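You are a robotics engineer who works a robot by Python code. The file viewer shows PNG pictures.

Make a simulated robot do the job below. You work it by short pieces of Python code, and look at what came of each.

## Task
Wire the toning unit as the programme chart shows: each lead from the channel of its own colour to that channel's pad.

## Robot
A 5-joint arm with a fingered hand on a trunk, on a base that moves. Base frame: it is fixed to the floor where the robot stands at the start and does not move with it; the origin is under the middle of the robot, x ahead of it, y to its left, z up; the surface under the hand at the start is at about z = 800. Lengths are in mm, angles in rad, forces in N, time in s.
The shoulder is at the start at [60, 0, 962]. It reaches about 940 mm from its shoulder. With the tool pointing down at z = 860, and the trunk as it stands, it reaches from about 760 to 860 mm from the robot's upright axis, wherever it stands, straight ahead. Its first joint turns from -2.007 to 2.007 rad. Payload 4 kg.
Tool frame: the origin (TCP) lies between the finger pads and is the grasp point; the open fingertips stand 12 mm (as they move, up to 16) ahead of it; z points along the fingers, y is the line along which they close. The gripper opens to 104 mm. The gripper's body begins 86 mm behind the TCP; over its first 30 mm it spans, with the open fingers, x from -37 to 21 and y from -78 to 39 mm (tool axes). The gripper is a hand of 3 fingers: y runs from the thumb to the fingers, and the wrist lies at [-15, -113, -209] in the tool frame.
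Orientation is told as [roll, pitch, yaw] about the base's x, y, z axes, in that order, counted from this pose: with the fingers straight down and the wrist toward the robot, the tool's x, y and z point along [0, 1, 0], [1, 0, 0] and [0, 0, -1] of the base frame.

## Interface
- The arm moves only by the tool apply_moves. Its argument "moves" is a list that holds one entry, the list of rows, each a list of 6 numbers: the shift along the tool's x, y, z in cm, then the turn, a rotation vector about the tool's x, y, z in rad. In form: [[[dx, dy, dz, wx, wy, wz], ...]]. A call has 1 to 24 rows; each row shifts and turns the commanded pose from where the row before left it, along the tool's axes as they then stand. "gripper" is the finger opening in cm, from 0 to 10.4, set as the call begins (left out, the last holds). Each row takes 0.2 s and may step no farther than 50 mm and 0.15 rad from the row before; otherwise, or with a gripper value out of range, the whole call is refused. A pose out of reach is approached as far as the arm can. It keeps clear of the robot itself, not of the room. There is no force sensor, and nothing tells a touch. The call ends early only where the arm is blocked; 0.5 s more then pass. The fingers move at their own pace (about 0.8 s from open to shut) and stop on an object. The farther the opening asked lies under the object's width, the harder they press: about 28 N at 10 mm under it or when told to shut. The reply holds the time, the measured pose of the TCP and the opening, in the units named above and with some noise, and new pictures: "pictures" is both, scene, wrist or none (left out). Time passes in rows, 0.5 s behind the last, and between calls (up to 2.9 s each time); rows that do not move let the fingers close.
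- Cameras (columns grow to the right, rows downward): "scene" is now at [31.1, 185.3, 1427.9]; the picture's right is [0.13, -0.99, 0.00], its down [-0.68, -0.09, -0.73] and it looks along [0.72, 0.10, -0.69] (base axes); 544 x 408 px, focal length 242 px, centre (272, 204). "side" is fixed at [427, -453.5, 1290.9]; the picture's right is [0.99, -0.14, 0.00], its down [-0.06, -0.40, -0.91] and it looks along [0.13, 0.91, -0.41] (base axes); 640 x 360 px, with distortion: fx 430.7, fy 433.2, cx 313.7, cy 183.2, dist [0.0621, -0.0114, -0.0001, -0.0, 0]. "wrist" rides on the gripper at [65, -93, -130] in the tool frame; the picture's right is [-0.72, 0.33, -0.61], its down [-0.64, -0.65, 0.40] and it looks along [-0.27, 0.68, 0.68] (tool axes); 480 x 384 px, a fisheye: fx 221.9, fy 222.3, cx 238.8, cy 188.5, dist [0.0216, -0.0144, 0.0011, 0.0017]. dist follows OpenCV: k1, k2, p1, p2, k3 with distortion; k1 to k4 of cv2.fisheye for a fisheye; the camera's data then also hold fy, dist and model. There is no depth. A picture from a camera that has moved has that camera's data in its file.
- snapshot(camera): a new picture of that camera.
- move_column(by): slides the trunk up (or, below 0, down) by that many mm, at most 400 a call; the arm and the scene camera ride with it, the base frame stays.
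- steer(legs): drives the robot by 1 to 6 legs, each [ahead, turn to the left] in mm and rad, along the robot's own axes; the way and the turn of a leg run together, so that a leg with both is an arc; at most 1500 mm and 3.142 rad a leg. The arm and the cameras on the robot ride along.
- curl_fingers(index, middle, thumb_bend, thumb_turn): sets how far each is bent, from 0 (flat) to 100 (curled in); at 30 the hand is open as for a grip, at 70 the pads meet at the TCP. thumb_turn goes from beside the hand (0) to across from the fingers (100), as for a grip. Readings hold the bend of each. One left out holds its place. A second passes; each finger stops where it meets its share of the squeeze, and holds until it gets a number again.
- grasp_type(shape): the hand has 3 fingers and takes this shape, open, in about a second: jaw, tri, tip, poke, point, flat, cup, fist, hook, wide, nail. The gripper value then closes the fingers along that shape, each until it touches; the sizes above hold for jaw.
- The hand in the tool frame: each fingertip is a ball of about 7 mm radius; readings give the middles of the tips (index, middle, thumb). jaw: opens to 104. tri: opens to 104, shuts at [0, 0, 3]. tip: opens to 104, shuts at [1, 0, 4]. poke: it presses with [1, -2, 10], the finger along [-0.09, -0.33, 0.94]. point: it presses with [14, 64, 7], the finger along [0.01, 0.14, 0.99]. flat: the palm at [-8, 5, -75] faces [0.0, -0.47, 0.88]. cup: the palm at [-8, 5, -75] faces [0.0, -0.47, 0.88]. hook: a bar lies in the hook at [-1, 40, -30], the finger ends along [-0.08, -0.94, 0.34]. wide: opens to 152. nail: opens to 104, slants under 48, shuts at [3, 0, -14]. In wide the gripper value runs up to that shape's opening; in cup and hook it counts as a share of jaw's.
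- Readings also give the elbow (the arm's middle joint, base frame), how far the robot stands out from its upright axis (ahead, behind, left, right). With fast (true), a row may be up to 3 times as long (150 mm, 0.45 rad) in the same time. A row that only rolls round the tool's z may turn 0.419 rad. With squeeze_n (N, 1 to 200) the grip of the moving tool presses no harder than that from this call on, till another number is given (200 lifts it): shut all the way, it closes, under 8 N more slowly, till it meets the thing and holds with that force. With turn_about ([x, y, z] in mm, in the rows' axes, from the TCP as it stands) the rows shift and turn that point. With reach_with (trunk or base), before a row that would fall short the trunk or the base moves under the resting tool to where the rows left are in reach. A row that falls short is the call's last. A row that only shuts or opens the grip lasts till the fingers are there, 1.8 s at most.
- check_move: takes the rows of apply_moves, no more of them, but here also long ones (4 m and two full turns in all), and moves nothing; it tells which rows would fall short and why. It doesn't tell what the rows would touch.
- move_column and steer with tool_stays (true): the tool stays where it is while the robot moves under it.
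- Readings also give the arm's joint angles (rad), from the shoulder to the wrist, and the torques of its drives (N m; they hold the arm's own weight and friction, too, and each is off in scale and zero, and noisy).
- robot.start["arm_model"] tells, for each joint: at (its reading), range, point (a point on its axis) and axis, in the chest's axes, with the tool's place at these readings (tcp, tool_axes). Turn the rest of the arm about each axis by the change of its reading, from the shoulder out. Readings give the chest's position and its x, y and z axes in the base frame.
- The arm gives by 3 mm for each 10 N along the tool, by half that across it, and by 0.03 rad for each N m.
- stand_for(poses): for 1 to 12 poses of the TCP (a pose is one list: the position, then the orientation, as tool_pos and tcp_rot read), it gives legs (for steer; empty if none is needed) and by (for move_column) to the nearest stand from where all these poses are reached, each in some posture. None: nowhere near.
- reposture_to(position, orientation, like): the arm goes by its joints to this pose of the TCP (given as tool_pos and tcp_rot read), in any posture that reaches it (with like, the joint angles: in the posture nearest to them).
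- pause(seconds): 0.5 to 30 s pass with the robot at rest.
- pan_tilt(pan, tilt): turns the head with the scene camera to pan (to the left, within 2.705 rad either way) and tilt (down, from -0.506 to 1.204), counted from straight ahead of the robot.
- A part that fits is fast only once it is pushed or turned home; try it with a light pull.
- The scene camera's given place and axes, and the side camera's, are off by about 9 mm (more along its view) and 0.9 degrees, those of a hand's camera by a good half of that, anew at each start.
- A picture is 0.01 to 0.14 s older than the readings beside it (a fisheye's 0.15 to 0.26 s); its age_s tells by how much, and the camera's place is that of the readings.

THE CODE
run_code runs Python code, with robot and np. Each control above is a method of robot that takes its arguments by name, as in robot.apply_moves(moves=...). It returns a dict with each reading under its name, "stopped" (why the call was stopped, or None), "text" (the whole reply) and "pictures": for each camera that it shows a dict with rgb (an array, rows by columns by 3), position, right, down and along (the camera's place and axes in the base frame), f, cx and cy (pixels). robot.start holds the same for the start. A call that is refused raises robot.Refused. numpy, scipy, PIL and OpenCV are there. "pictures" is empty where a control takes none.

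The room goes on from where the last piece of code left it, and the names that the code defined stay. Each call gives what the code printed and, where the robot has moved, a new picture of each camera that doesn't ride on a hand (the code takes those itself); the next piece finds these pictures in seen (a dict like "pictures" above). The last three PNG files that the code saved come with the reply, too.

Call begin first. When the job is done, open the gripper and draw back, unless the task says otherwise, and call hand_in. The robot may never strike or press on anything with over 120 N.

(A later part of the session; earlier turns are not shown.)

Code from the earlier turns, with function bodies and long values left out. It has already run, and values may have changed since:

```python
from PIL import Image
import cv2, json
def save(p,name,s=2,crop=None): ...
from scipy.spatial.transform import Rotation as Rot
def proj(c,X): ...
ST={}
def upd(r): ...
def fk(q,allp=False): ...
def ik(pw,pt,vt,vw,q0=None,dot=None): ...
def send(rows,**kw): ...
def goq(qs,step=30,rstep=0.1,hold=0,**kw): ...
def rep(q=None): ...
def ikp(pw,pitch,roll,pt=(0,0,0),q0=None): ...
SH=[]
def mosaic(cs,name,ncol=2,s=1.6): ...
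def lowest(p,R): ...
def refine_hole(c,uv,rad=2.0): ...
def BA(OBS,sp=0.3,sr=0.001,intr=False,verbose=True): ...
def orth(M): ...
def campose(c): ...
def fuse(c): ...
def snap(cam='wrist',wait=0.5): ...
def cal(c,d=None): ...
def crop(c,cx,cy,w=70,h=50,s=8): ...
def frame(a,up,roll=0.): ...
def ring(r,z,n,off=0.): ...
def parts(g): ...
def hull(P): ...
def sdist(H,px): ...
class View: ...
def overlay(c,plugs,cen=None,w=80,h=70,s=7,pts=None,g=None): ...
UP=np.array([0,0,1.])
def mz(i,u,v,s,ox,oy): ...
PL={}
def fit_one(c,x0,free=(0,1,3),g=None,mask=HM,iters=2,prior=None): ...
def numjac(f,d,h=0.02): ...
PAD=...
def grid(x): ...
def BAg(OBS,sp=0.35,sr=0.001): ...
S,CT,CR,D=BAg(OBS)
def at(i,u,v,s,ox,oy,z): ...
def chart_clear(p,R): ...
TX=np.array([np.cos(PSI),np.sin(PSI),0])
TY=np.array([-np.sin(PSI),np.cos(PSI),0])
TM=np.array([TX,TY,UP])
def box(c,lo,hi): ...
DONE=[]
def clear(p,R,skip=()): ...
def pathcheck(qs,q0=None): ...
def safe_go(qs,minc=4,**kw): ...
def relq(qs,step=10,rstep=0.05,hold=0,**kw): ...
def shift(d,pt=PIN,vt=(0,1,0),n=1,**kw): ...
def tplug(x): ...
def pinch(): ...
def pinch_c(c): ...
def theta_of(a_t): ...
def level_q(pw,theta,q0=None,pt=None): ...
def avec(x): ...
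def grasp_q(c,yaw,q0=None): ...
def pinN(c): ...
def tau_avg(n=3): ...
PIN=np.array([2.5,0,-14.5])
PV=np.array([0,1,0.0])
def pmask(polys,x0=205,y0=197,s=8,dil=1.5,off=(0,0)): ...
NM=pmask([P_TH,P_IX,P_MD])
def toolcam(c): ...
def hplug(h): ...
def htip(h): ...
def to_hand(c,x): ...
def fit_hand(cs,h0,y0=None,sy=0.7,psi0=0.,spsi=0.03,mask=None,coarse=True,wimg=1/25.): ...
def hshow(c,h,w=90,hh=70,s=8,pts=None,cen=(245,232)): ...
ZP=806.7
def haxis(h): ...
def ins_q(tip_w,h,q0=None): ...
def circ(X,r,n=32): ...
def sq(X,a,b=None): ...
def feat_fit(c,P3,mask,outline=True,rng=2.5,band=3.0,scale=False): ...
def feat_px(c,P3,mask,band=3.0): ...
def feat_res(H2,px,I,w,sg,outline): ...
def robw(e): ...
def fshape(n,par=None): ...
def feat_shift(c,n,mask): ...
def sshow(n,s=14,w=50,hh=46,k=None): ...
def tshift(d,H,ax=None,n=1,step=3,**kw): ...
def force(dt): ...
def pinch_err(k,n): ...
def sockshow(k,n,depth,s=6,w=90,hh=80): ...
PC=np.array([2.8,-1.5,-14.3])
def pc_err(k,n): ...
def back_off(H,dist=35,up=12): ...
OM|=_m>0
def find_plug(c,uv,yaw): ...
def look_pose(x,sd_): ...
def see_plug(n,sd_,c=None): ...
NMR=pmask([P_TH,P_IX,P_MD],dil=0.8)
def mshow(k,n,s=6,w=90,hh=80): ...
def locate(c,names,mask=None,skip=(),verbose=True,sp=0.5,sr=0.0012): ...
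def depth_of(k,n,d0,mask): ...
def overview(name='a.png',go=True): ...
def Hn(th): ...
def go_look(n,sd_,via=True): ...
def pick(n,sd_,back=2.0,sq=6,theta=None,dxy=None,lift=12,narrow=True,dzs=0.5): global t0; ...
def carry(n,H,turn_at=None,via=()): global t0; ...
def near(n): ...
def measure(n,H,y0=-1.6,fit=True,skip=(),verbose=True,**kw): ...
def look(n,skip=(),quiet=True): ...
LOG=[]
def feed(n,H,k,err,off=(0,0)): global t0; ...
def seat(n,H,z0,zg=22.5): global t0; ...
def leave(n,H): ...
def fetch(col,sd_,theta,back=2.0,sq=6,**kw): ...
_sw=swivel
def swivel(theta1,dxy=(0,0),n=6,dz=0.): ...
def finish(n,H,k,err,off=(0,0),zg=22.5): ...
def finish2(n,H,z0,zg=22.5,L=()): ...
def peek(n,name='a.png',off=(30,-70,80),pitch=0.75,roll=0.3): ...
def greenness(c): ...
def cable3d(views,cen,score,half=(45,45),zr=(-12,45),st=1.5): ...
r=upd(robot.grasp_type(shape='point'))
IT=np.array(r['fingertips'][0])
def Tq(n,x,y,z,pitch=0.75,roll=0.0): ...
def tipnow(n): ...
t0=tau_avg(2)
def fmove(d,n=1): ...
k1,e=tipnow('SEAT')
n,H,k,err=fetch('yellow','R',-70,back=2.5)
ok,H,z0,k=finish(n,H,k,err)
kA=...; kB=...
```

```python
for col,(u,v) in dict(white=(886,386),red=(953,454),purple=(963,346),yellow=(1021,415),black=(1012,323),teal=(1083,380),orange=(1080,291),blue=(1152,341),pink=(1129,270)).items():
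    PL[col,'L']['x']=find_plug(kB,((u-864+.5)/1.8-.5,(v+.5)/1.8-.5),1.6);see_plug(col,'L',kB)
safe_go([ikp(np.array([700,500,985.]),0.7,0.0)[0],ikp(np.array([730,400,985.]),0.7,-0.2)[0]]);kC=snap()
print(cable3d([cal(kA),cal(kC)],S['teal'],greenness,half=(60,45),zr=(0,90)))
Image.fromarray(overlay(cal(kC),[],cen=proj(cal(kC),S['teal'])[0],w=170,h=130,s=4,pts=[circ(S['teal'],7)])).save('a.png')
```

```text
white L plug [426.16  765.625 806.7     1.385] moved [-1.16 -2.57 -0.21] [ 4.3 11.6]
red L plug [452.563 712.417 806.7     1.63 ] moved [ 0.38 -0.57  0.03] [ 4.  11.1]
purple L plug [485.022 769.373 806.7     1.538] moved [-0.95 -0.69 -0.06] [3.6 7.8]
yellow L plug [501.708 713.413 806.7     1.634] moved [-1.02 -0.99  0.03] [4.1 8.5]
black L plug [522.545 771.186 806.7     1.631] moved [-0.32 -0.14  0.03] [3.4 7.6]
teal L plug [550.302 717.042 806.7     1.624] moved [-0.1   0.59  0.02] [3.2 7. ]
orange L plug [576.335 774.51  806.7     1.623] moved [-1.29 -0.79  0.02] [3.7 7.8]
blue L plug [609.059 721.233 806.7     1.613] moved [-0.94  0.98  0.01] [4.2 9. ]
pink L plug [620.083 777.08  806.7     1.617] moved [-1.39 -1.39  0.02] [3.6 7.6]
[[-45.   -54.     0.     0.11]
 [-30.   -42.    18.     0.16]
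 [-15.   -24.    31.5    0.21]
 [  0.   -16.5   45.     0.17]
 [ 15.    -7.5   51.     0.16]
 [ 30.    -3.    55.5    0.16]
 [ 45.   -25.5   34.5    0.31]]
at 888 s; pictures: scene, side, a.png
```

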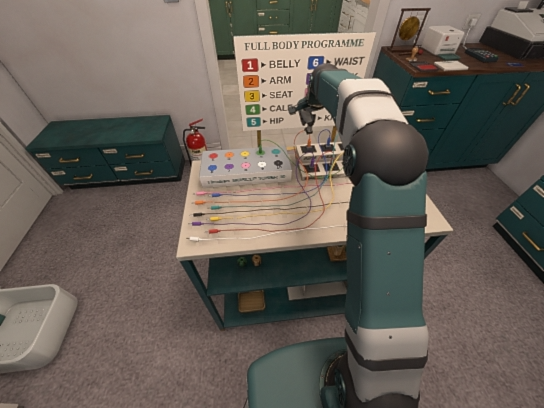

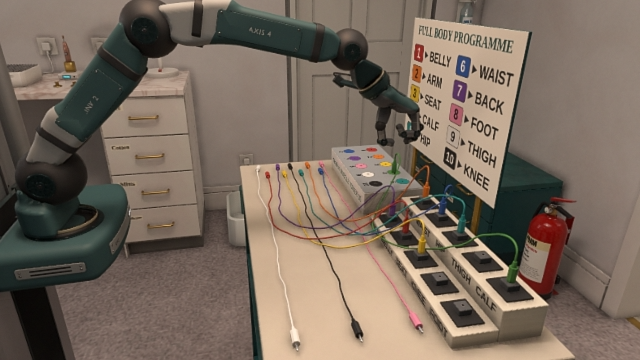

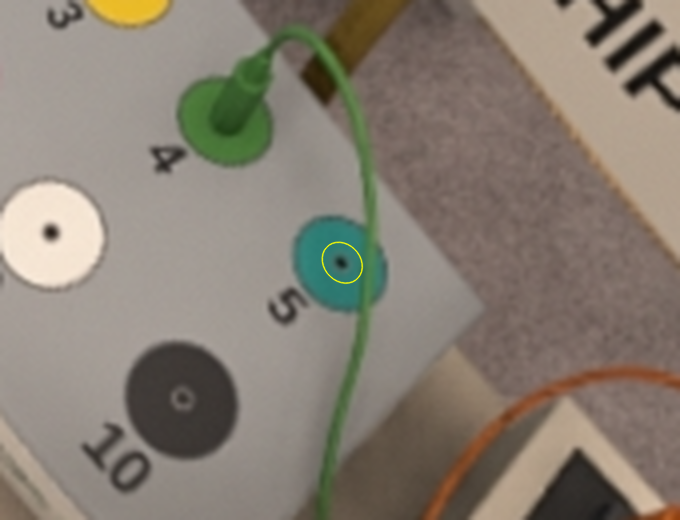

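```python
def carry(n,H,turn_at=None,via=(),high=24,hover=9):
    global t0
    sd_='L' if H[3]>0 else 'R';sg=1 if sd_=='L' else -1;p0=ST['p']+ST['R']@PIN;u=ST['R'].T@UP;th=sg*np.degrees(np.arctan2(-u[2],abs(u[0])))
    qa=level_q(p0+[-max(0,p0[0]-585)*0.5,-12*sg,42],th)[0];pb=np.array([min(p0[0],570 if sg>0 else 590),p0[1]-60*sg,905]);qb=level_q(pb,th,qa)[0]
    ta=np.array(turn_at if turn_at is not None else [580,pb[1]+(S[n][1]-pb[1])*0.4,905 if sg>0 else 900],float)
    qs=[qa,qb,ins_q(ta,H)];pc=pathcheck(qs)
    if pc[0]<3: raise RuntimeError(pc)
    relq(qs[:2],step=15,rstep=0.08);k1=snap();relq(qs[2:],step=20,rstep=0.08);k2=snap();mk=NM if sg>0 else NMR
    H,sd,e=fit_hand(k2,H,mask=mk,y0=-1.6);print('  turned',H[:3].round(1),np.degrees(H[3:]).round(0),htip(H).round(1),np.round(e,1),'w',ST['r']['width'])
    if ST['r']['width']<4: raise RuntimeError('lost it')
    im=hshow(k2,H,90,80,6,cen=(245,230))
    zc=max(S[n][2]+high+11,900)
    qs=[ins_q(v,H) for v in via]+[ins_q([640,S[n][1],zc+10],H),ins_q(np.r_[S[n][:2]-[35,0],zc],H),ins_q(S[n]+[0,0,high],H),ins_q(S[n]+[0,0,hover],H)]
    print('  clear',pathcheck(qs));safe_go(qs,minc=1,step=15,rstep=0.08);t0=tau_avg(2)
    k,H,err=measure(n,H)
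    return k,H,err,[im,mshow(k,n),cv2.resize(k['rgb'],(600,480))]
def finish2(n,H,z0,zg=22.5,L=()):
    k,L2,dep=seat(n,H,z0,zg);L=list(L)[-1:]+L2;DONE.append(n)
    if H[3]>0: back_off(H,6,16);back_off(H,26,12)
    else: back_off(H,30,12)
    k=look(n);L.append(sockshow(k,n,13.6))
    p=ST['p']+ST['R']@PIN;tshift([-60,0,max(50,950-p[2])],H,n=4,step=20)
    mosaic(L,'c.png',4,0.8);return k
safe_go([ikp(np.array([620,520,990.]),0.7,-0.1)[0]])
n,H,k,err=fetch('teal','L',46,back=4,sq=7,high=58)
```

```text
teal L plug [550.4   716.503 806.7     1.629] moved [ 0.1  -0.54  0.01] [ 4.2 12. ]
theta 68.5 [  0.9   0.3 814. ] [  0.2   0.9 809.1] 0.5 [  0.2   0.8 808.5] 2.2 closed [  0.8   0.5 808.5] 8.8 [0.4 0.3 0.9]
swivel 68.4 -> 46
  lifted w 6.3
  hand [  4.5  -1.5 -11.2] [57. -1. -1.] [26.7 -2.1  3.3] [ 7.2 15.1]
  turned [  5.   -1.8 -11.2] [60. -1. -2.] [27.9 -2.2  2. ] [ 5.5 11.3] w 6.3
  clear (4.4, 'plug_green')
  tip [4.6 0.5 9.3] ax [ 0.09 -0.01] hand [26.4 -0.4  4.7] 55.0 sd 0.2 pz 39.2 Fz -0.3
at 925 s; pictures: scene, side, a.png, b.png
```

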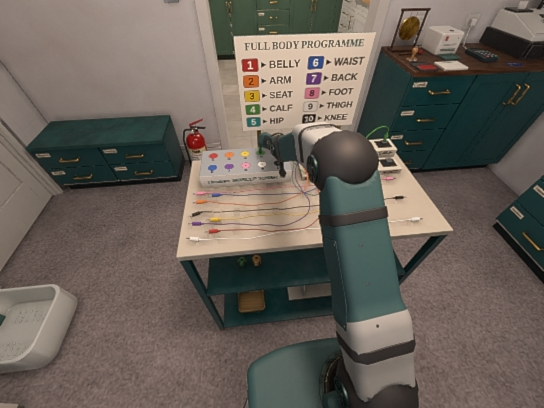

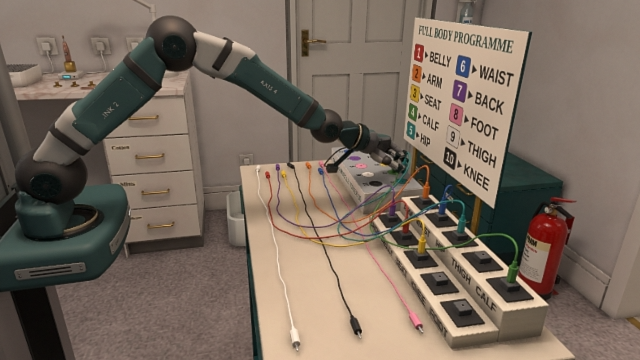

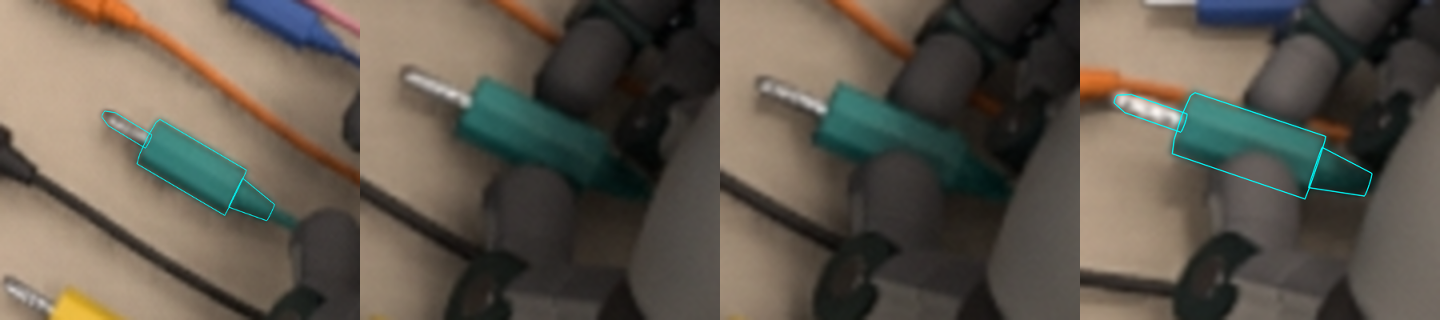

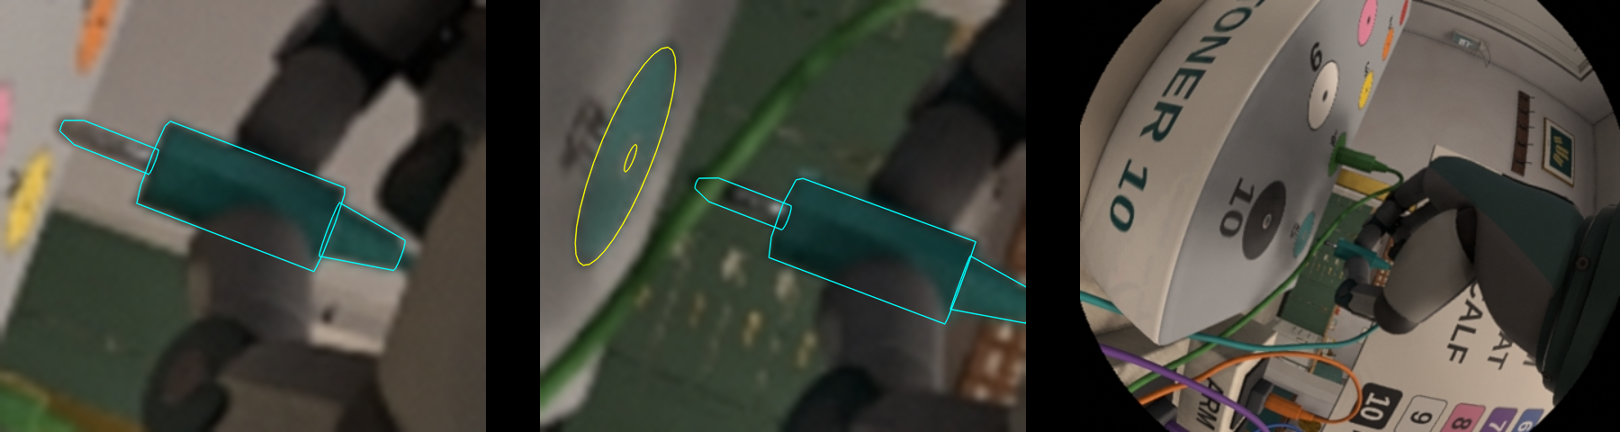

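```python
_fh=fit_hand
def fit_hand(cs,h0,y0=-1.7,sy=0.35,psi0=None,spsi=0.015,**kw):
    return _fh(cs,h0,y0=(-1.7 if y0==-1.6 else y0),sy=sy,psi0=(-0.012 if h0[3]>0 else 0.01) if psi0 is None else psi0,spsi=spsi,**kw)
H=np.array([5.0,-1.8,-11.2,np.radians(60),-0.015,-0.03]);k,H,err=measure(n,H,coarse=False)
s_=snap('side',wait=0);s_['rgb']=np.mean([robot.snapshot(camera='side')['pictures']['side']['rgb'].astype(float) for i in range(5)],0).round().astype(np.uint8)
im=(np.clip(s_['rgb']/255.,0,1)**0.75*255).astype(np.uint8)
mosaic([crop(im,398,174,56,48,14)[0],mshow(k,n,s=8)],'a.png',2,1)
```

```text
tip [2.2 0.5 9. ] ax [ 0.02 -0.  ] hand [27.6 -1.7  2.9] 59.0 sd 0.2 pz 39.2 Fz 0.2
at 925 s; pictures: scene, side, a.png
```

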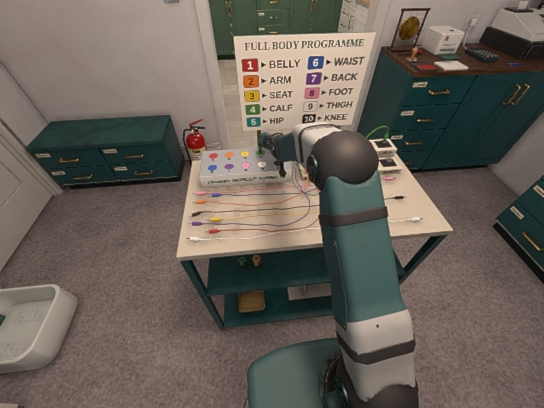

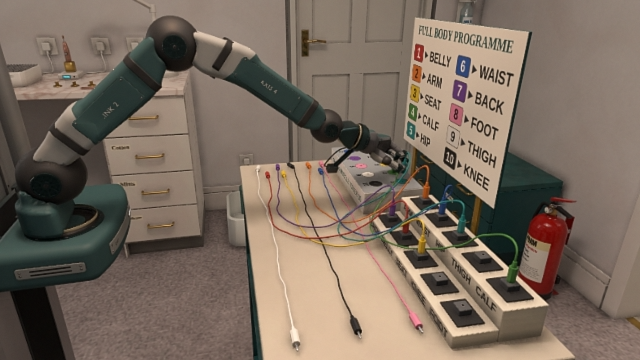

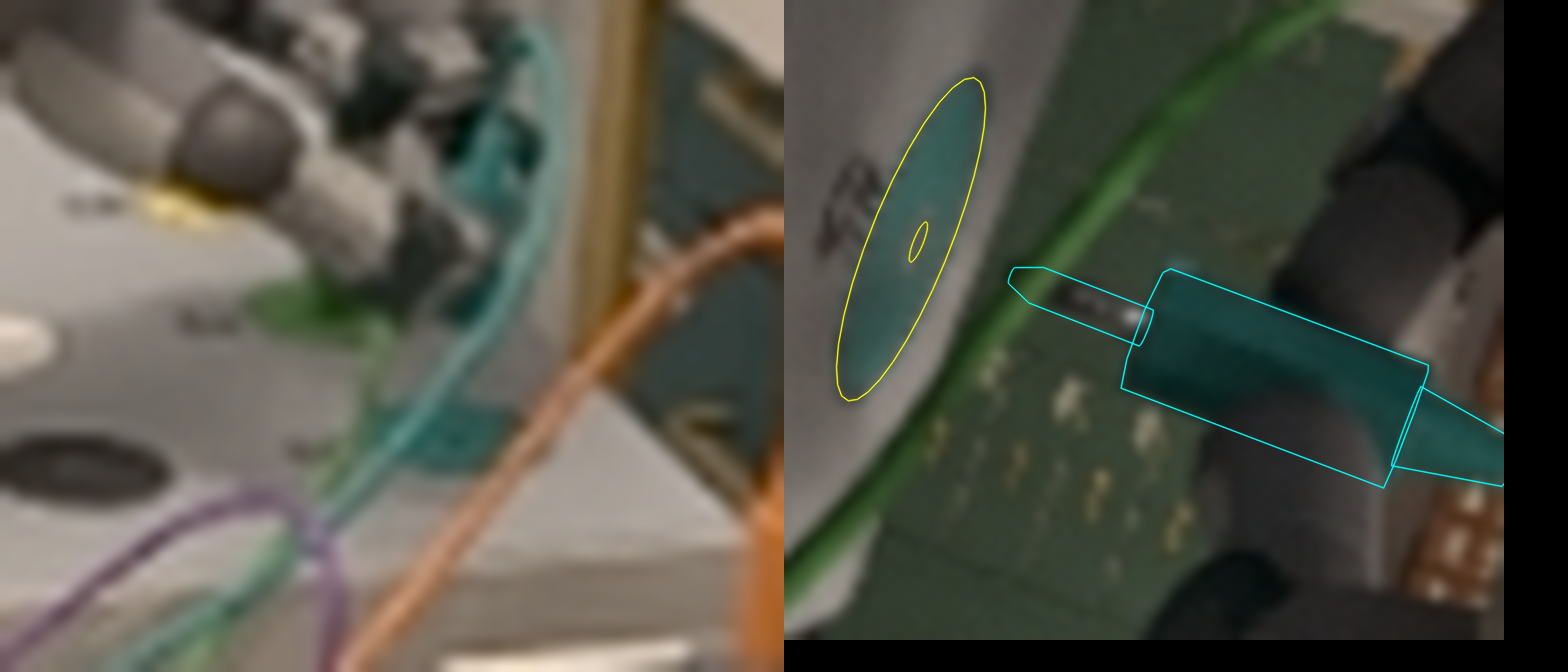

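```python
def seat(n,H,z0,zg=22.5):
    global t0
    L=[];LOG.clear();k=look(n)
    for j in range(4):
        if z0-k['pc'][2]>8.5 or k['F'][2]>5.5: break
        tshift([0.15*k['F'][0],0.15*k['F'][1],-2.2],H);k=look(n)
    tshift([0,0,max(0,k['F'][2]*0.7)],H);LOG.append('open')
    send([[0.]*6]*2,gripper=1.7);k=look(n);e=k['pc']
    if H[3]>np.radians(52):
        H=H.copy();H[3]=np.radians(50);p,R=fk(ST['q'])
        relq(ik(p+R@PC+[-e[0]*0.5,-e[1]*0.5,zg-e[2]],PC,haxis(H),-UP)[0],step=3,rstep=0.04);k=look(n);e=k['pc']
    tshift([-e[0]*0.9,-e[1]*0.9,zg-e[2]],H,n=2);k=look(n);e=k['pc']
    if np.linalg.norm(e[:2])>1.0 or abs(e[2]-zg)>1.5: tshift([-e[0]*0.8,-e[1]*0.8,zg-e[2]],H);k=look(n)
    L.append(sockshow(k,n,9));t0=(tau_avg(2)*2+k['tau'])/3;LOG.append(f"grip{k['pc'][:2].round(1)}")
    send([[0.]*6]*3,gripper=0,squeeze_n=25);k=look(n);za=k['pc'][2];LOG.append(f"w{ST['r']['width']}")
    if ST['r']['width']<3: print(*LOG);raise RuntimeError('empty regrip')
    for j,dz in enumerate((7,5,4,3,3,3,3)):
        tshift([0.1*k['F'][0],0.1*k['F'][1],-dz],H,step=2.5);k=look(n)
        if (za-k['pc'][2]>7 and k['F'][2]>16) or k['F'][2]>23 or k['pc'][2]<10.5: break
    LOG.append('unload');tshift([0,0,k['F'][2]*0.6],H,n=2);k=look(n)
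    for i in range(6):
        if k['F'][2]<-2.0: break
        tshift([0.1*k['F'][0],0.1*k['F'][1],min(5,max(1.5,(k['F'][2]+3)*0.6))],H);k=look(n)
    tshift([0,0,-2],H)
    send([[0.]*6]*3,gripper=2.2,squeeze_n=6);k=look(n);L.append(sockshow(k,n,13.6));dep=depth_of(k,n,12.5,OM);print(' ',*LOG,'DEPTH',round(dep,1))
    return k,L,dep
ok,H,z0,k,L=feed(n,H,k,err);mosaic(L+[cv2.resize(k['rgb'],(600,480))],'a.png',3,1)
```

```text
ready [-0.1 -0.1  2.4] [-0.    0.01] [27.6 -1.7  2.8]
  tip [-1.   0.6 -0.2] ax [-0.02  0.02] hand [27.7 -1.7  2. ] 59.0 sd 0.3 pz 29.6 Fz 3.6
  tip [-0.2  0.9 -0.3] ax [ 0.01 -0.01] hand [26.8 -2.1  2.9] 57.0 sd 0.2 pz 29.2 Fz 5.4
  MISS or doubt at [-0.2  0.9 -0.3] depth 0.3 cmd 3.5
at 931 s; pictures: scene, side, a.png
```

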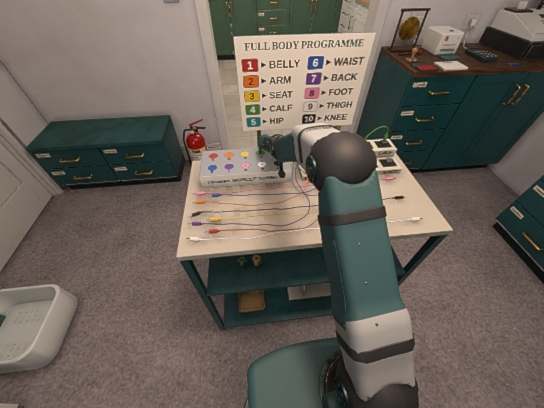

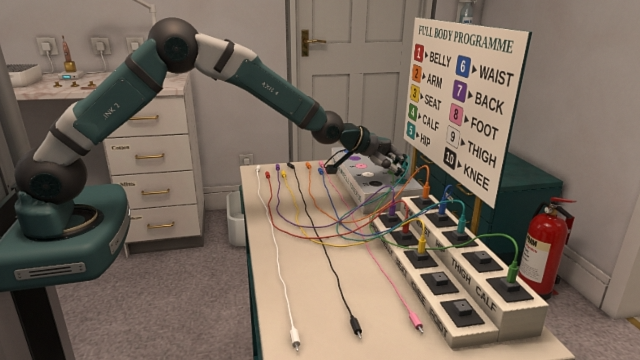

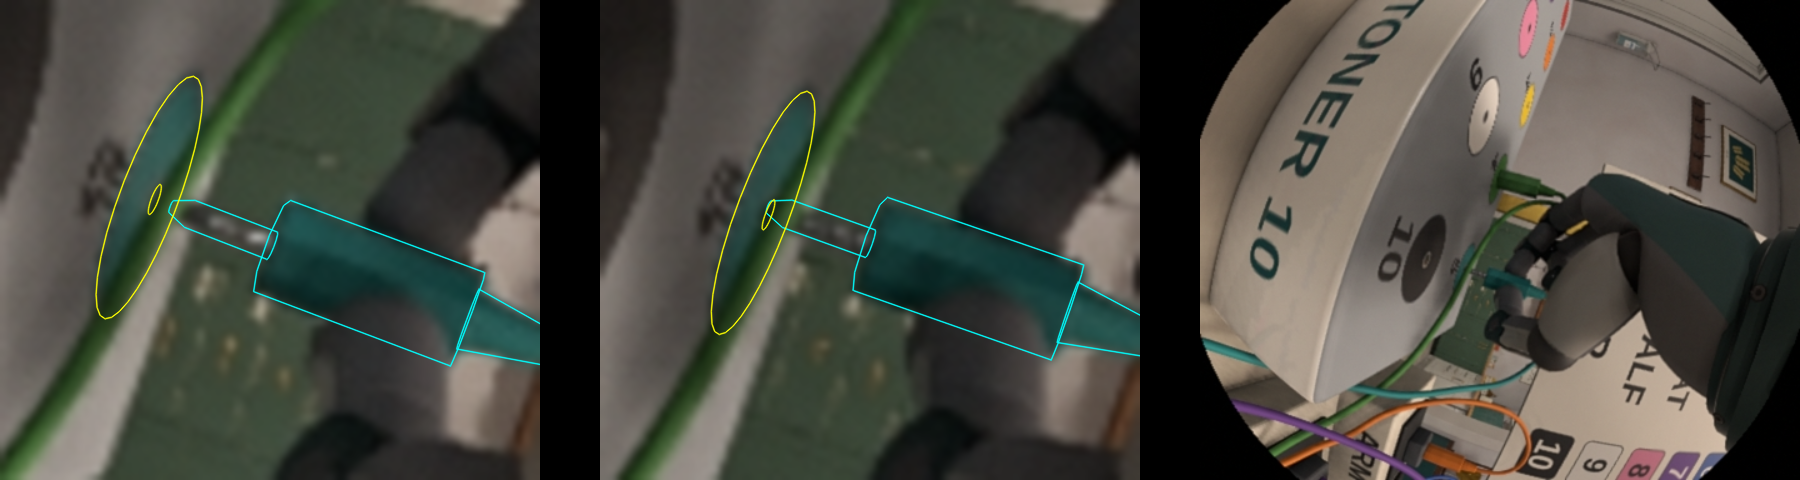

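```python
dt=tau_avg(10)-t0;print(dt)
q=ST['q']
for nm,pt in(('pin',htip(H)),('knuckle',np.array([7,42,-60.]))):
    J=numjac(lambda d:(lambda o:o[0]+o[1]@pt)(fk(q+d))/1000,np.zeros(5),1e-4);print(nm,-J[2]*5)
tshift([0,0,6.5],H);print(tau_avg(8)-t0);k,H,err=measure(n,H,coarse=False)
s_=snap('side',wait=0);s_['rgb']=np.mean([robot.snapshot(camera='side')['pictures']['side']['rgb'].astype(float) for i in range(5)],0).round().astype(np.uint8)
im=(np.clip(s_['rgb']/255.,0,1)**0.75*255).astype(np.uint8)
mosaic([crop(im,398,174,56,48,10)[0],crop(SH[-3],275,165,110,90,6)[0]],'a.png',2,1)
```

```text
[-0.342  3.657  2.323  0.936  0.055]
pin [0.001 3.75  2.487 0.959 0.091]
knuckle [ 0.001  3.738  2.475  0.947 -0.182]
[ 0.285 -0.504 -0.32  -0.18   0.042]
  tip [-0.7  0.2  1.7] ax [-0.01  0.01] hand [27.8 -1.7  2.6] 59.0 sd 0.2 pz 31.8 Fz -0.9
at 942 s; pictures: scene, side, a.png
```

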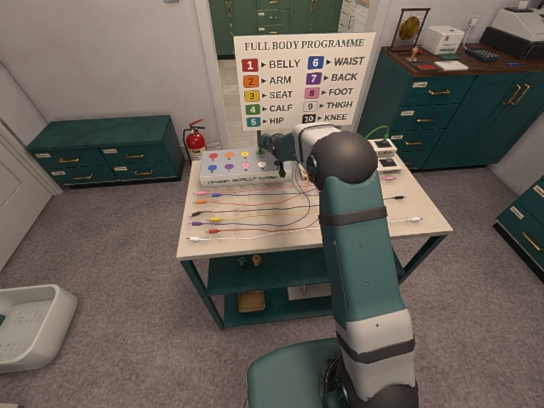

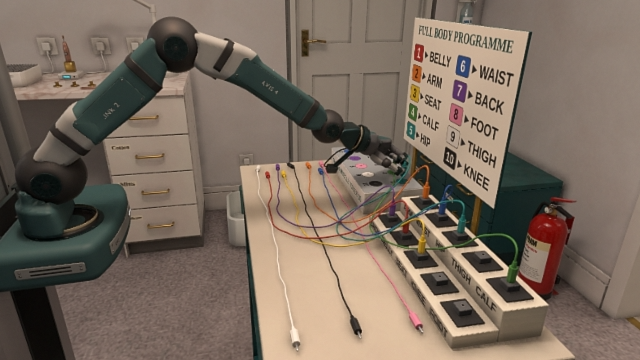

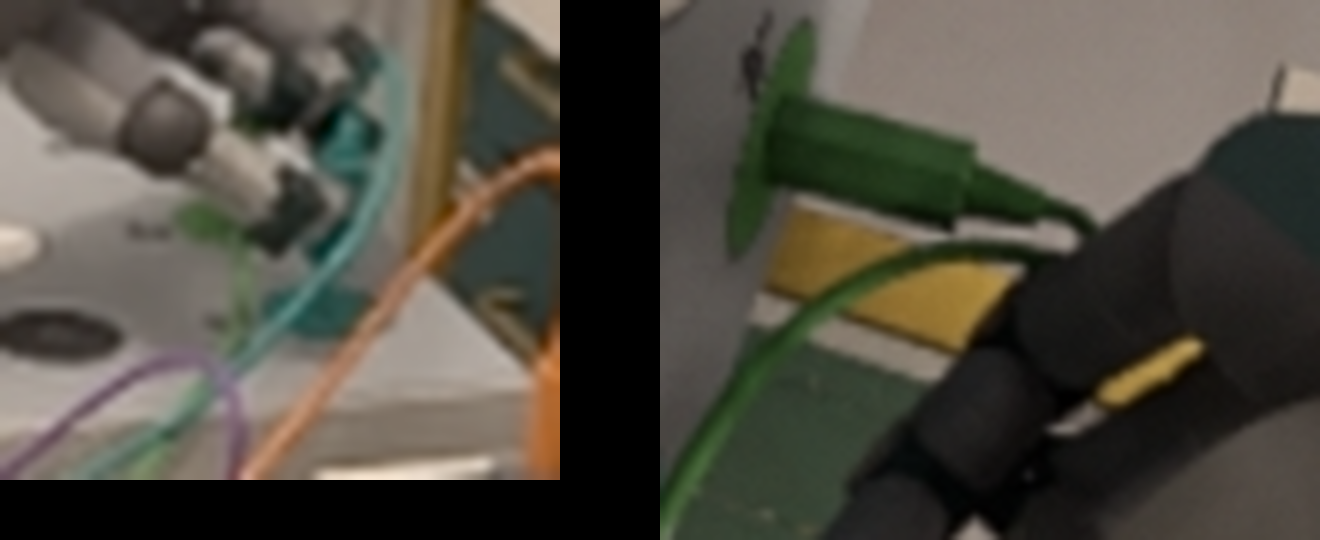

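```python
def feed(n,H,k,err,off=None,tries=6):
    global t0
    L=[];left=H[3]>0
    v=S[n]-cal(k)['position'];v=v[:2]/np.linalg.norm(v[:2]);base=np.array(off if off is not None else (v*0.6 if left else [0,0]),float)
    for tr,o in enumerate([0,0,1.1,-1.1,2.0,0.4,-1.9,0][:tries]):
        off=base+v*o
        for it in range(4):
            e=err-np.r_[off,2.0]
            if np.linalg.norm(e[:2])<0.7 and abs(e[2])<1.2 and np.linalg.norm(k['ax'][:2])<0.045: break
            tshift(-e*[.85,.85,1],H,ax=k['ax'] if np.linalg.norm(k['ax'][:2])>0.03 else None);k,H,err=measure(n,H,coarse=False,verbose=False)
        s=f"  ready {err.round(1)} hand {htip(H).round(1)} {np.degrees(H[3]):.0f}:"
        t0=(tau_avg(2)*2+k['tau'])/3;H0=H.copy();L=[mshow(k,n)];e=err-np.r_[off,0];z0=k['pc'][2]-err[2]
        tshift([-e[0]*0.5,-e[1]*0.5,-err[2]-1.3],H,step=2);cmd=1.3;steep=False
        for j in range(8):
            k,H,err=measure(n,H0,coarse=False,verbose=False);dep=min(-err[2],z0-k['pc'][2]);F=k['F'];s+=f" {err.round(1)}/{F[2]:.0f}"
            if dep>5.5 or (dep>3.8 and F[2]>4.5): L.append(mshow(k,n));print(s);return True,H0,z0,k,L
            if (F[2]>2.8 and dep<1.0) or (F[2]>4.2 and dep<2.0) or np.linalg.norm(htip(H)-htip(H0))>4.5: break
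            if left and dep>2.4 and not steep and H0[3]>np.radians(53):
                steep=True;H1=H0.copy();H1[3]=np.radians(49);Rr=Rot.from_rotvec([0,H1[3]-H0[3],0]).as_matrix();H1[:3]=PC+Rr@(H0[:3]-PC)
                p,R=fk(ST['q']);relq(ik(p+R@htip(H0)-UP*0.8,htip(H1),haxis(H1),R@haxis(H0))[0],step=3,rstep=0.03);H0=H1;s+=' steep';continue
            tshift([0.1*F[0],0.1*F[1],-2.0],H0);cmd+=2
        L.append(mshow(k,n));print(s,'MISS',round(dep,1))
        if dep>2.0: return False,H0,z0,k,L
        tshift([0,0,cmd+2.5],H0);k,H,err=measure(n,H0,verbose=False)
    return False,H,z0,k,L
ok,H,z0,k,L=feed(n,H,k,err);mosaic(L+[cv2.resize(k['rgb'],(600,480))],'a.png',3,1)
```

```text
ready [0.2 0.4 1.7] hand [27.8 -1.8  2.6] 59: [-0.2 -0.   0. ]/2 [ 0.9  0.6 -0.3]/3 MISS 0.3
  ready [ 0.8 -0.4  2.3] hand [27.7 -1.9  2.7] 59: [ 1.   0.8 -0.4]/2 [ 1.4  0.7 -2.2]/2 [ 1.4  0.7 -3.1]/4 steep [ 1.4  0.5 -4.5]/3 [ 1.2 -0.1 -6.6]/3
at 957 s; pictures: scene, side, a.png
```

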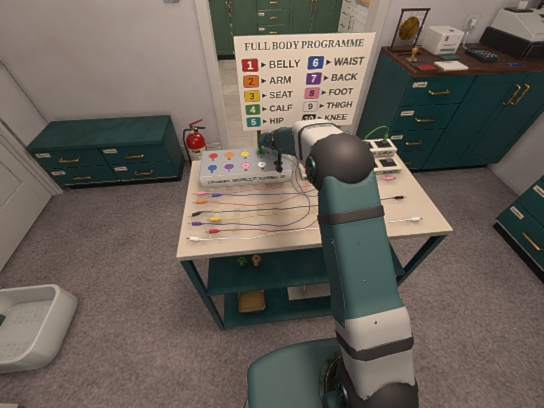

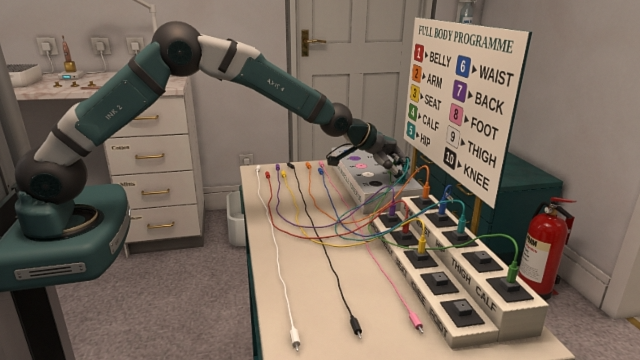

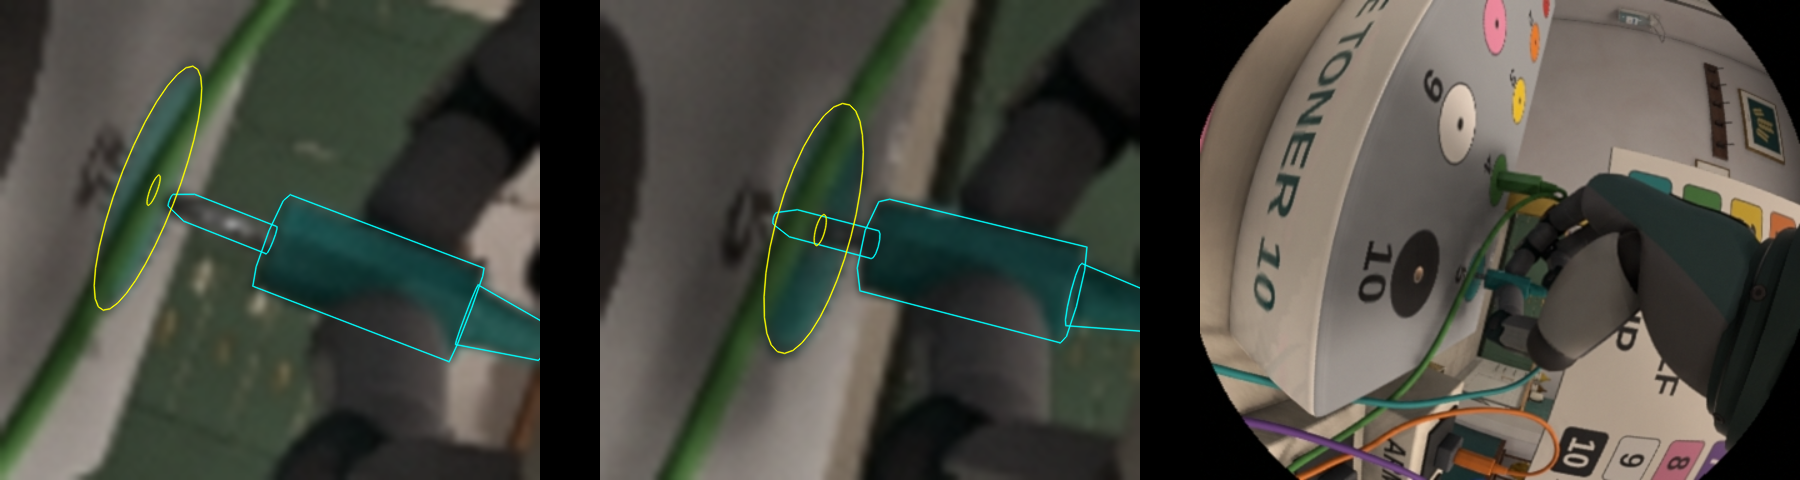

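```python
import inspect
k=finish2(n,H,z0,zg=24.0,L=L)
safe_go([ikp(np.array([660,470,975.]),0.6,0.2)[0]]);kA=snap()
Image.fromarray(overlay(cal(kA),[(S[m],frame(-UP,TX)) for m in('teal','green')],cen=proj(cal(kA),S['teal']-TX*30+TY*20)[0],w=150,h=120,s=5,pts=[circ(S['black'],7),circ(S['white'],7)])).save('a.png')
```

```text
22.5/3 21.7/6 open 22.7/-1 24.1/-1 24.3/-2 grip[ 0.4 -0.2] 24.5/1 w5.9 22.0/10 21.5/16 15.6/13 15.0/17 unload 15.8/2 16.6/-2 18.2/4 DEPTH 10.6
at 987 s; pictures: scene, side, c.png, a.png
```

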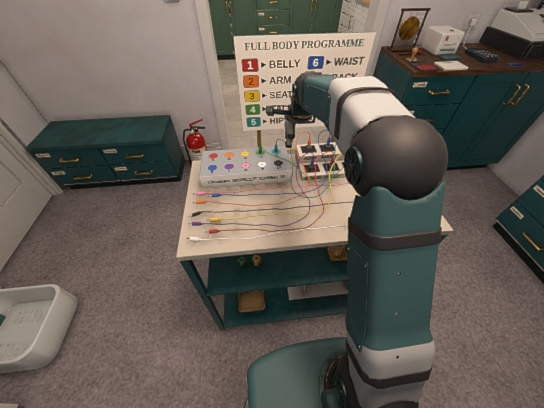

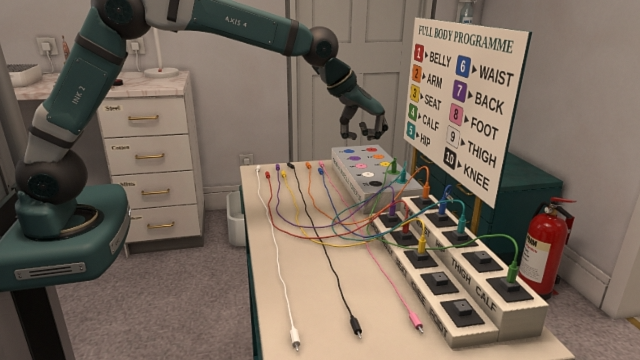

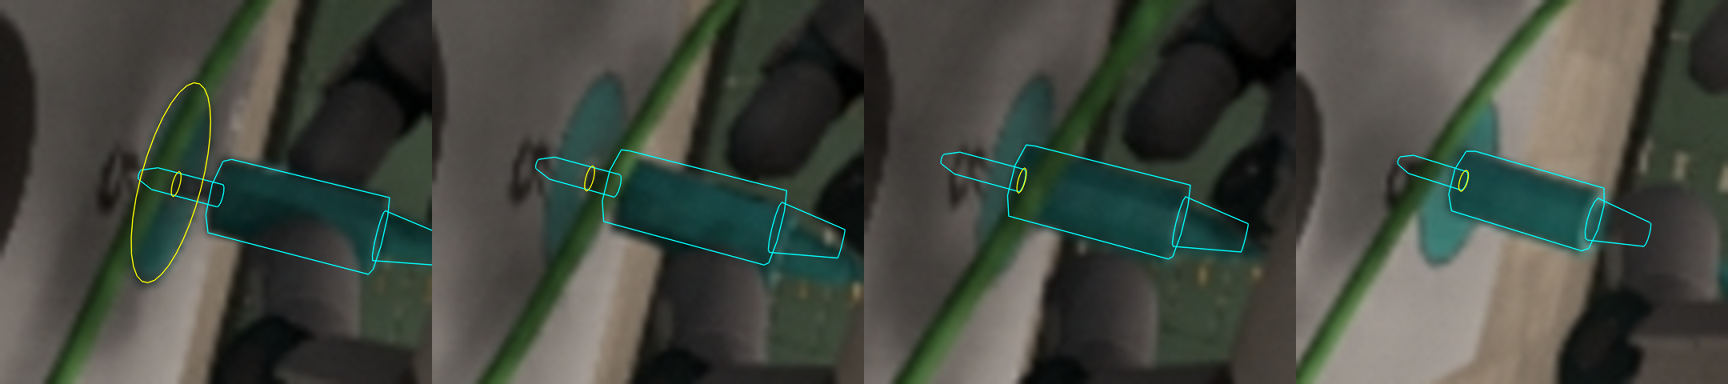

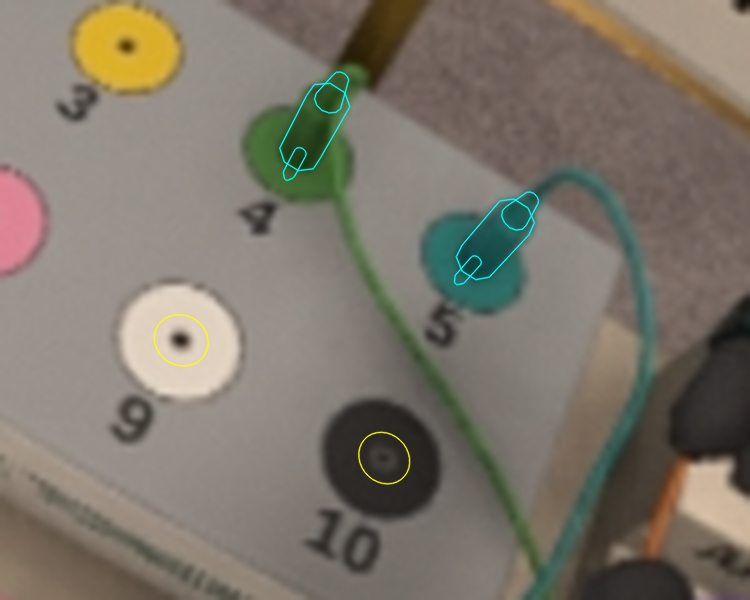

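```python
safe_go([ikp(np.array([560,600,960.]),0.7,0.0)[0],ikp(np.array([530,680,890.]),0.6,0.0)[0]]);kB=snap()
for col in 'white red purple yellow black orange blue pink'.split(): print(col,proj(cal(kB),PL[col,'L']['x'][:3])[0].round(0)*2,end='; ')
save(kB,'a.png',2,(0,60,330,330))
```

```text
white [142. 412.]; red [232. 498.]; purple [248. 370.]; yellow [318. 458.]; black [308. 348.]; orange [382. 324.]; blue [456. 384.]; pink [430. 308.];
at 990 s; pictures: scene, side, a.png
```

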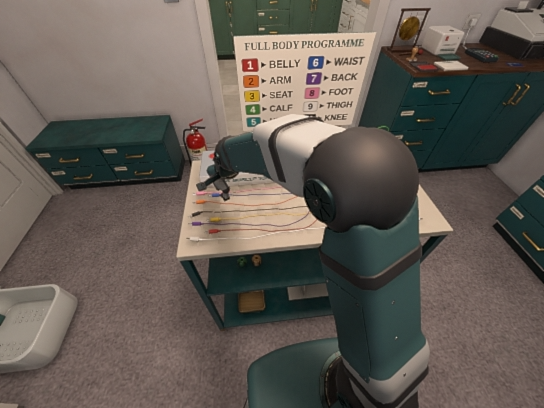

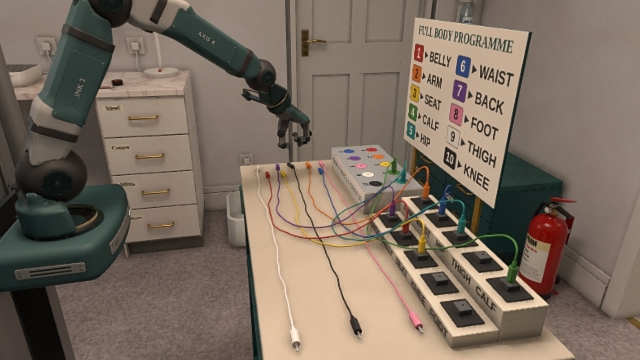

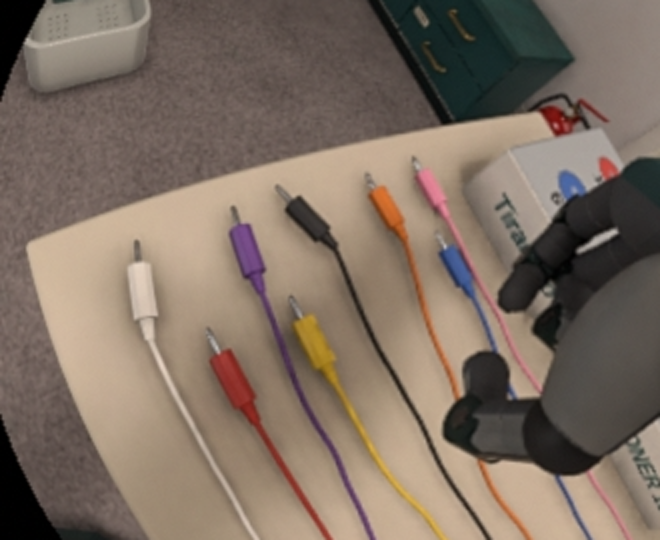

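```python
def land(x,back,narrow=True,yaw=None):
    global t0
    yaw=x[3] if yaw is None else yaw;tg=np.r_[x[:2],0]-back*avec(x)
    q,e,a=grasp_q(tg+[0,0,838],yaw)
    goq([q,grasp_q(tg+[0,0,820],yaw)[0]],step=12,gripper=1.9 if narrow else 2.3);c=snap();t0=tau_avg(2)
    shift(tg+[0,0,814]-pinN(c));c=snap();o=[theta_of(a).round(0),(pinN(c)-tg).round(1)]
    d=tg+[0,0,808.7]-pinN(c);d[:2]*=0.7
    if narrow: send([[0.]*6]*2,gripper=1.5)
    for i in range(3):
        shift(d);c=snap();F=force((c['tau']+tau_avg(1))/2-t0);o+=[(pinN(c)-tg).round(1),F[2].round(1)]
        if (F[2]>1.0 and pinN(c)[2]<809.6) or pinN(c)[2]<808.4 or F[2]>5: break
        d=np.array([0,0,-1.0])
    print('land',*o);return c
def nudge(col,sd_,d,theta=None,yaw=None,narrow=True):
    x=PL[col,sd_]['x'];c=land(x,0,narrow,yaw);send([[0.]*6]*2,gripper=0,squeeze_n=4);c1=snap()
    p,R=fk(ST['q']);u=R.T@UP;th=np.degrees(np.arctan2(-u[2],abs(u[0])))*(1 if sd_=='L' else -1)
    _sw(th if theta is None else theta,np.array(d,float),6,1.0);c2=snap()
    send([[0.]*6]*2,gripper=1.7,squeeze_n=6);shift([0,0,30],n=3);y=c2['R']@PV
    PL[col,sd_]['x']=np.r_[(pinN(c2)+c2['R']@[0,-1.6,0])[:2],ZP,np.arctan2(y[1],y[0])+(np.pi/2 if sd_=='L' else -np.pi/2),0,0]
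    return [crop(k,248,230,90,80,5)[0] for k in(c,c1,c2)]
im=go_look('purple','L');L=nudge('purple','L',(-15,0),theta=54)
PL['black','L']['x']=find_plug(kB,(153.5,169.5),2.0);see_plug('black','L',kB)
im2=go_look('black','L');im3=see_plug('purple','L',SH[-1])
mosaic(L+[cv2.resize(im2,(490,400))],'a.png',4,0.8);save(SH[-1],'b.png',2,(60,120,330,340))
```

```text
purple L plug [486.101 769.422 806.7     1.54 ] moved [1.08 0.05 0.  ] [4.1 9.9]
land 53.0 [ -0.7   0.2 814.1] [ -0.8  -0.9 808.8] -1.1 [  0.6  -0.3 808.3] 1.2
swivel 52.8 -> 54
black L plug [524.214 777.547 806.7     1.987] moved [-0.04  0.54 -0.01] [3.6 7.4]
black L plug [526.714 776.884 806.7     2.004] moved [ 2.5  -0.66  0.02] [ 3.4 14.2]
purple L plug [470.782 770.089 806.7     1.478] moved [-0.27  1.18 -0.09] [3.8 8.7]
at 1012 s; pictures: scene, side, a.png, b.png
```

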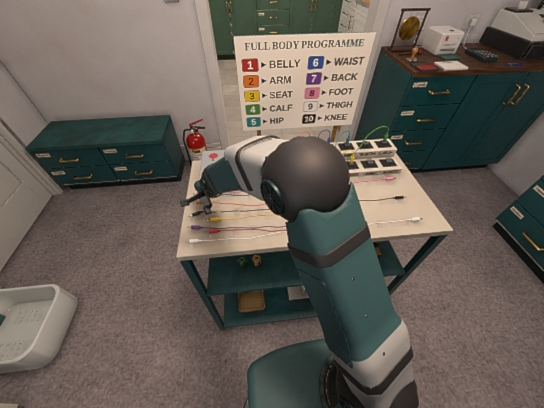

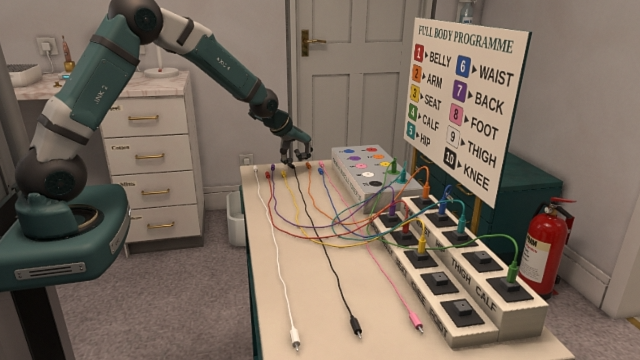

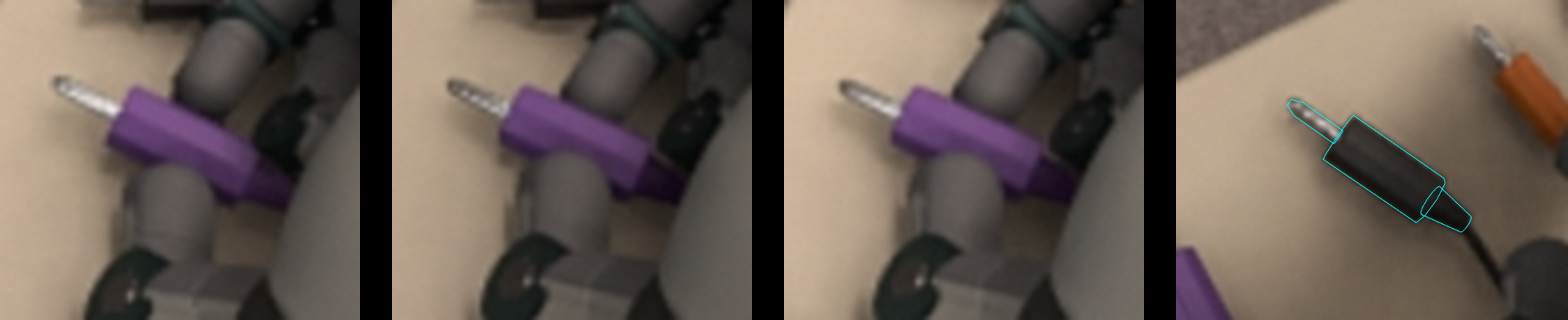

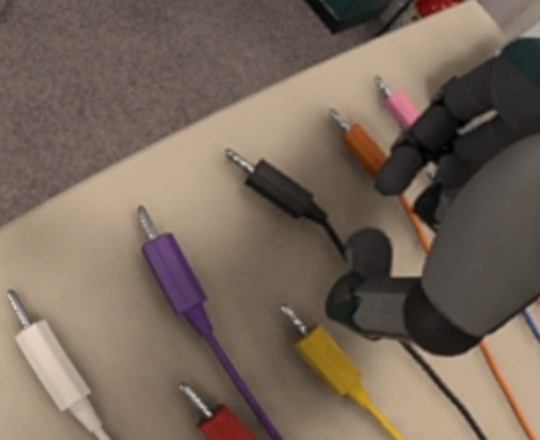

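```python
L=nudge('black','L',(0,-3),theta=52)
def fetch(col,sd_,theta,back=2.0,sq=6,dxy=None,**kw):
    im=go_look(col,sd_)
    H,L=pick(col,sd_,theta=theta,back=back,sq=sq,dxy=dxy);L=[cv2.resize(im,(450,400))]+L;mosaic(L,'a.png',4,0.8)
    if ST['r']['width']<4: raise RuntimeError('not held')
    n=col if sd_=='L' else PAD[col]
    k,H,err,L2=carry(n,H,**kw);mosaic(L2,'b.png',3,0.9)
    return n,H,k,err
n,H,k,err=fetch('black','L',46,back=3,sq=6)
```

```text
land 81.0 [  0.2   0.9 813.7] [ -0.7  -0.6 809.1] -0.5 [ -1.    0.1 808.2] -0.5
swivel 81.5 -> 52
black L plug [524.909 777.174 806.7     1.713] moved [0.8  2.04 0.21] [ 3.6 11. ]
theta 67.1 [  0.4  -0.  814.1] [  0.2  -0.1 809.2] -0.7 [ -0.4   0.6 807.8] 2.7 closed [ -0.3   0.7 807.8] 9.3 [0.  1.9 0.8]
swivel 66.9 -> 46
  lifted w 8.4
  hand [  3.9  -1.6 -12.8] [52. -0. -3.] [24.6 -1.8  3.6] [ 4.  17.6]
  turned [  4.   -1.4 -12.3] [58. -1. -1.] [26.3 -2.   1.9] [ 6.6 13.9] w 8.4
  clear (29.8, 'unit')
  tip [ 3.6  1.  12.2] ax [ 0.02 -0.01] hand [26.2 -2.   2.2] 56.0 sd 0.3 pz 40.7 Fz -0.5
at 1061 s; pictures: scene, side, a.png, b.png
```

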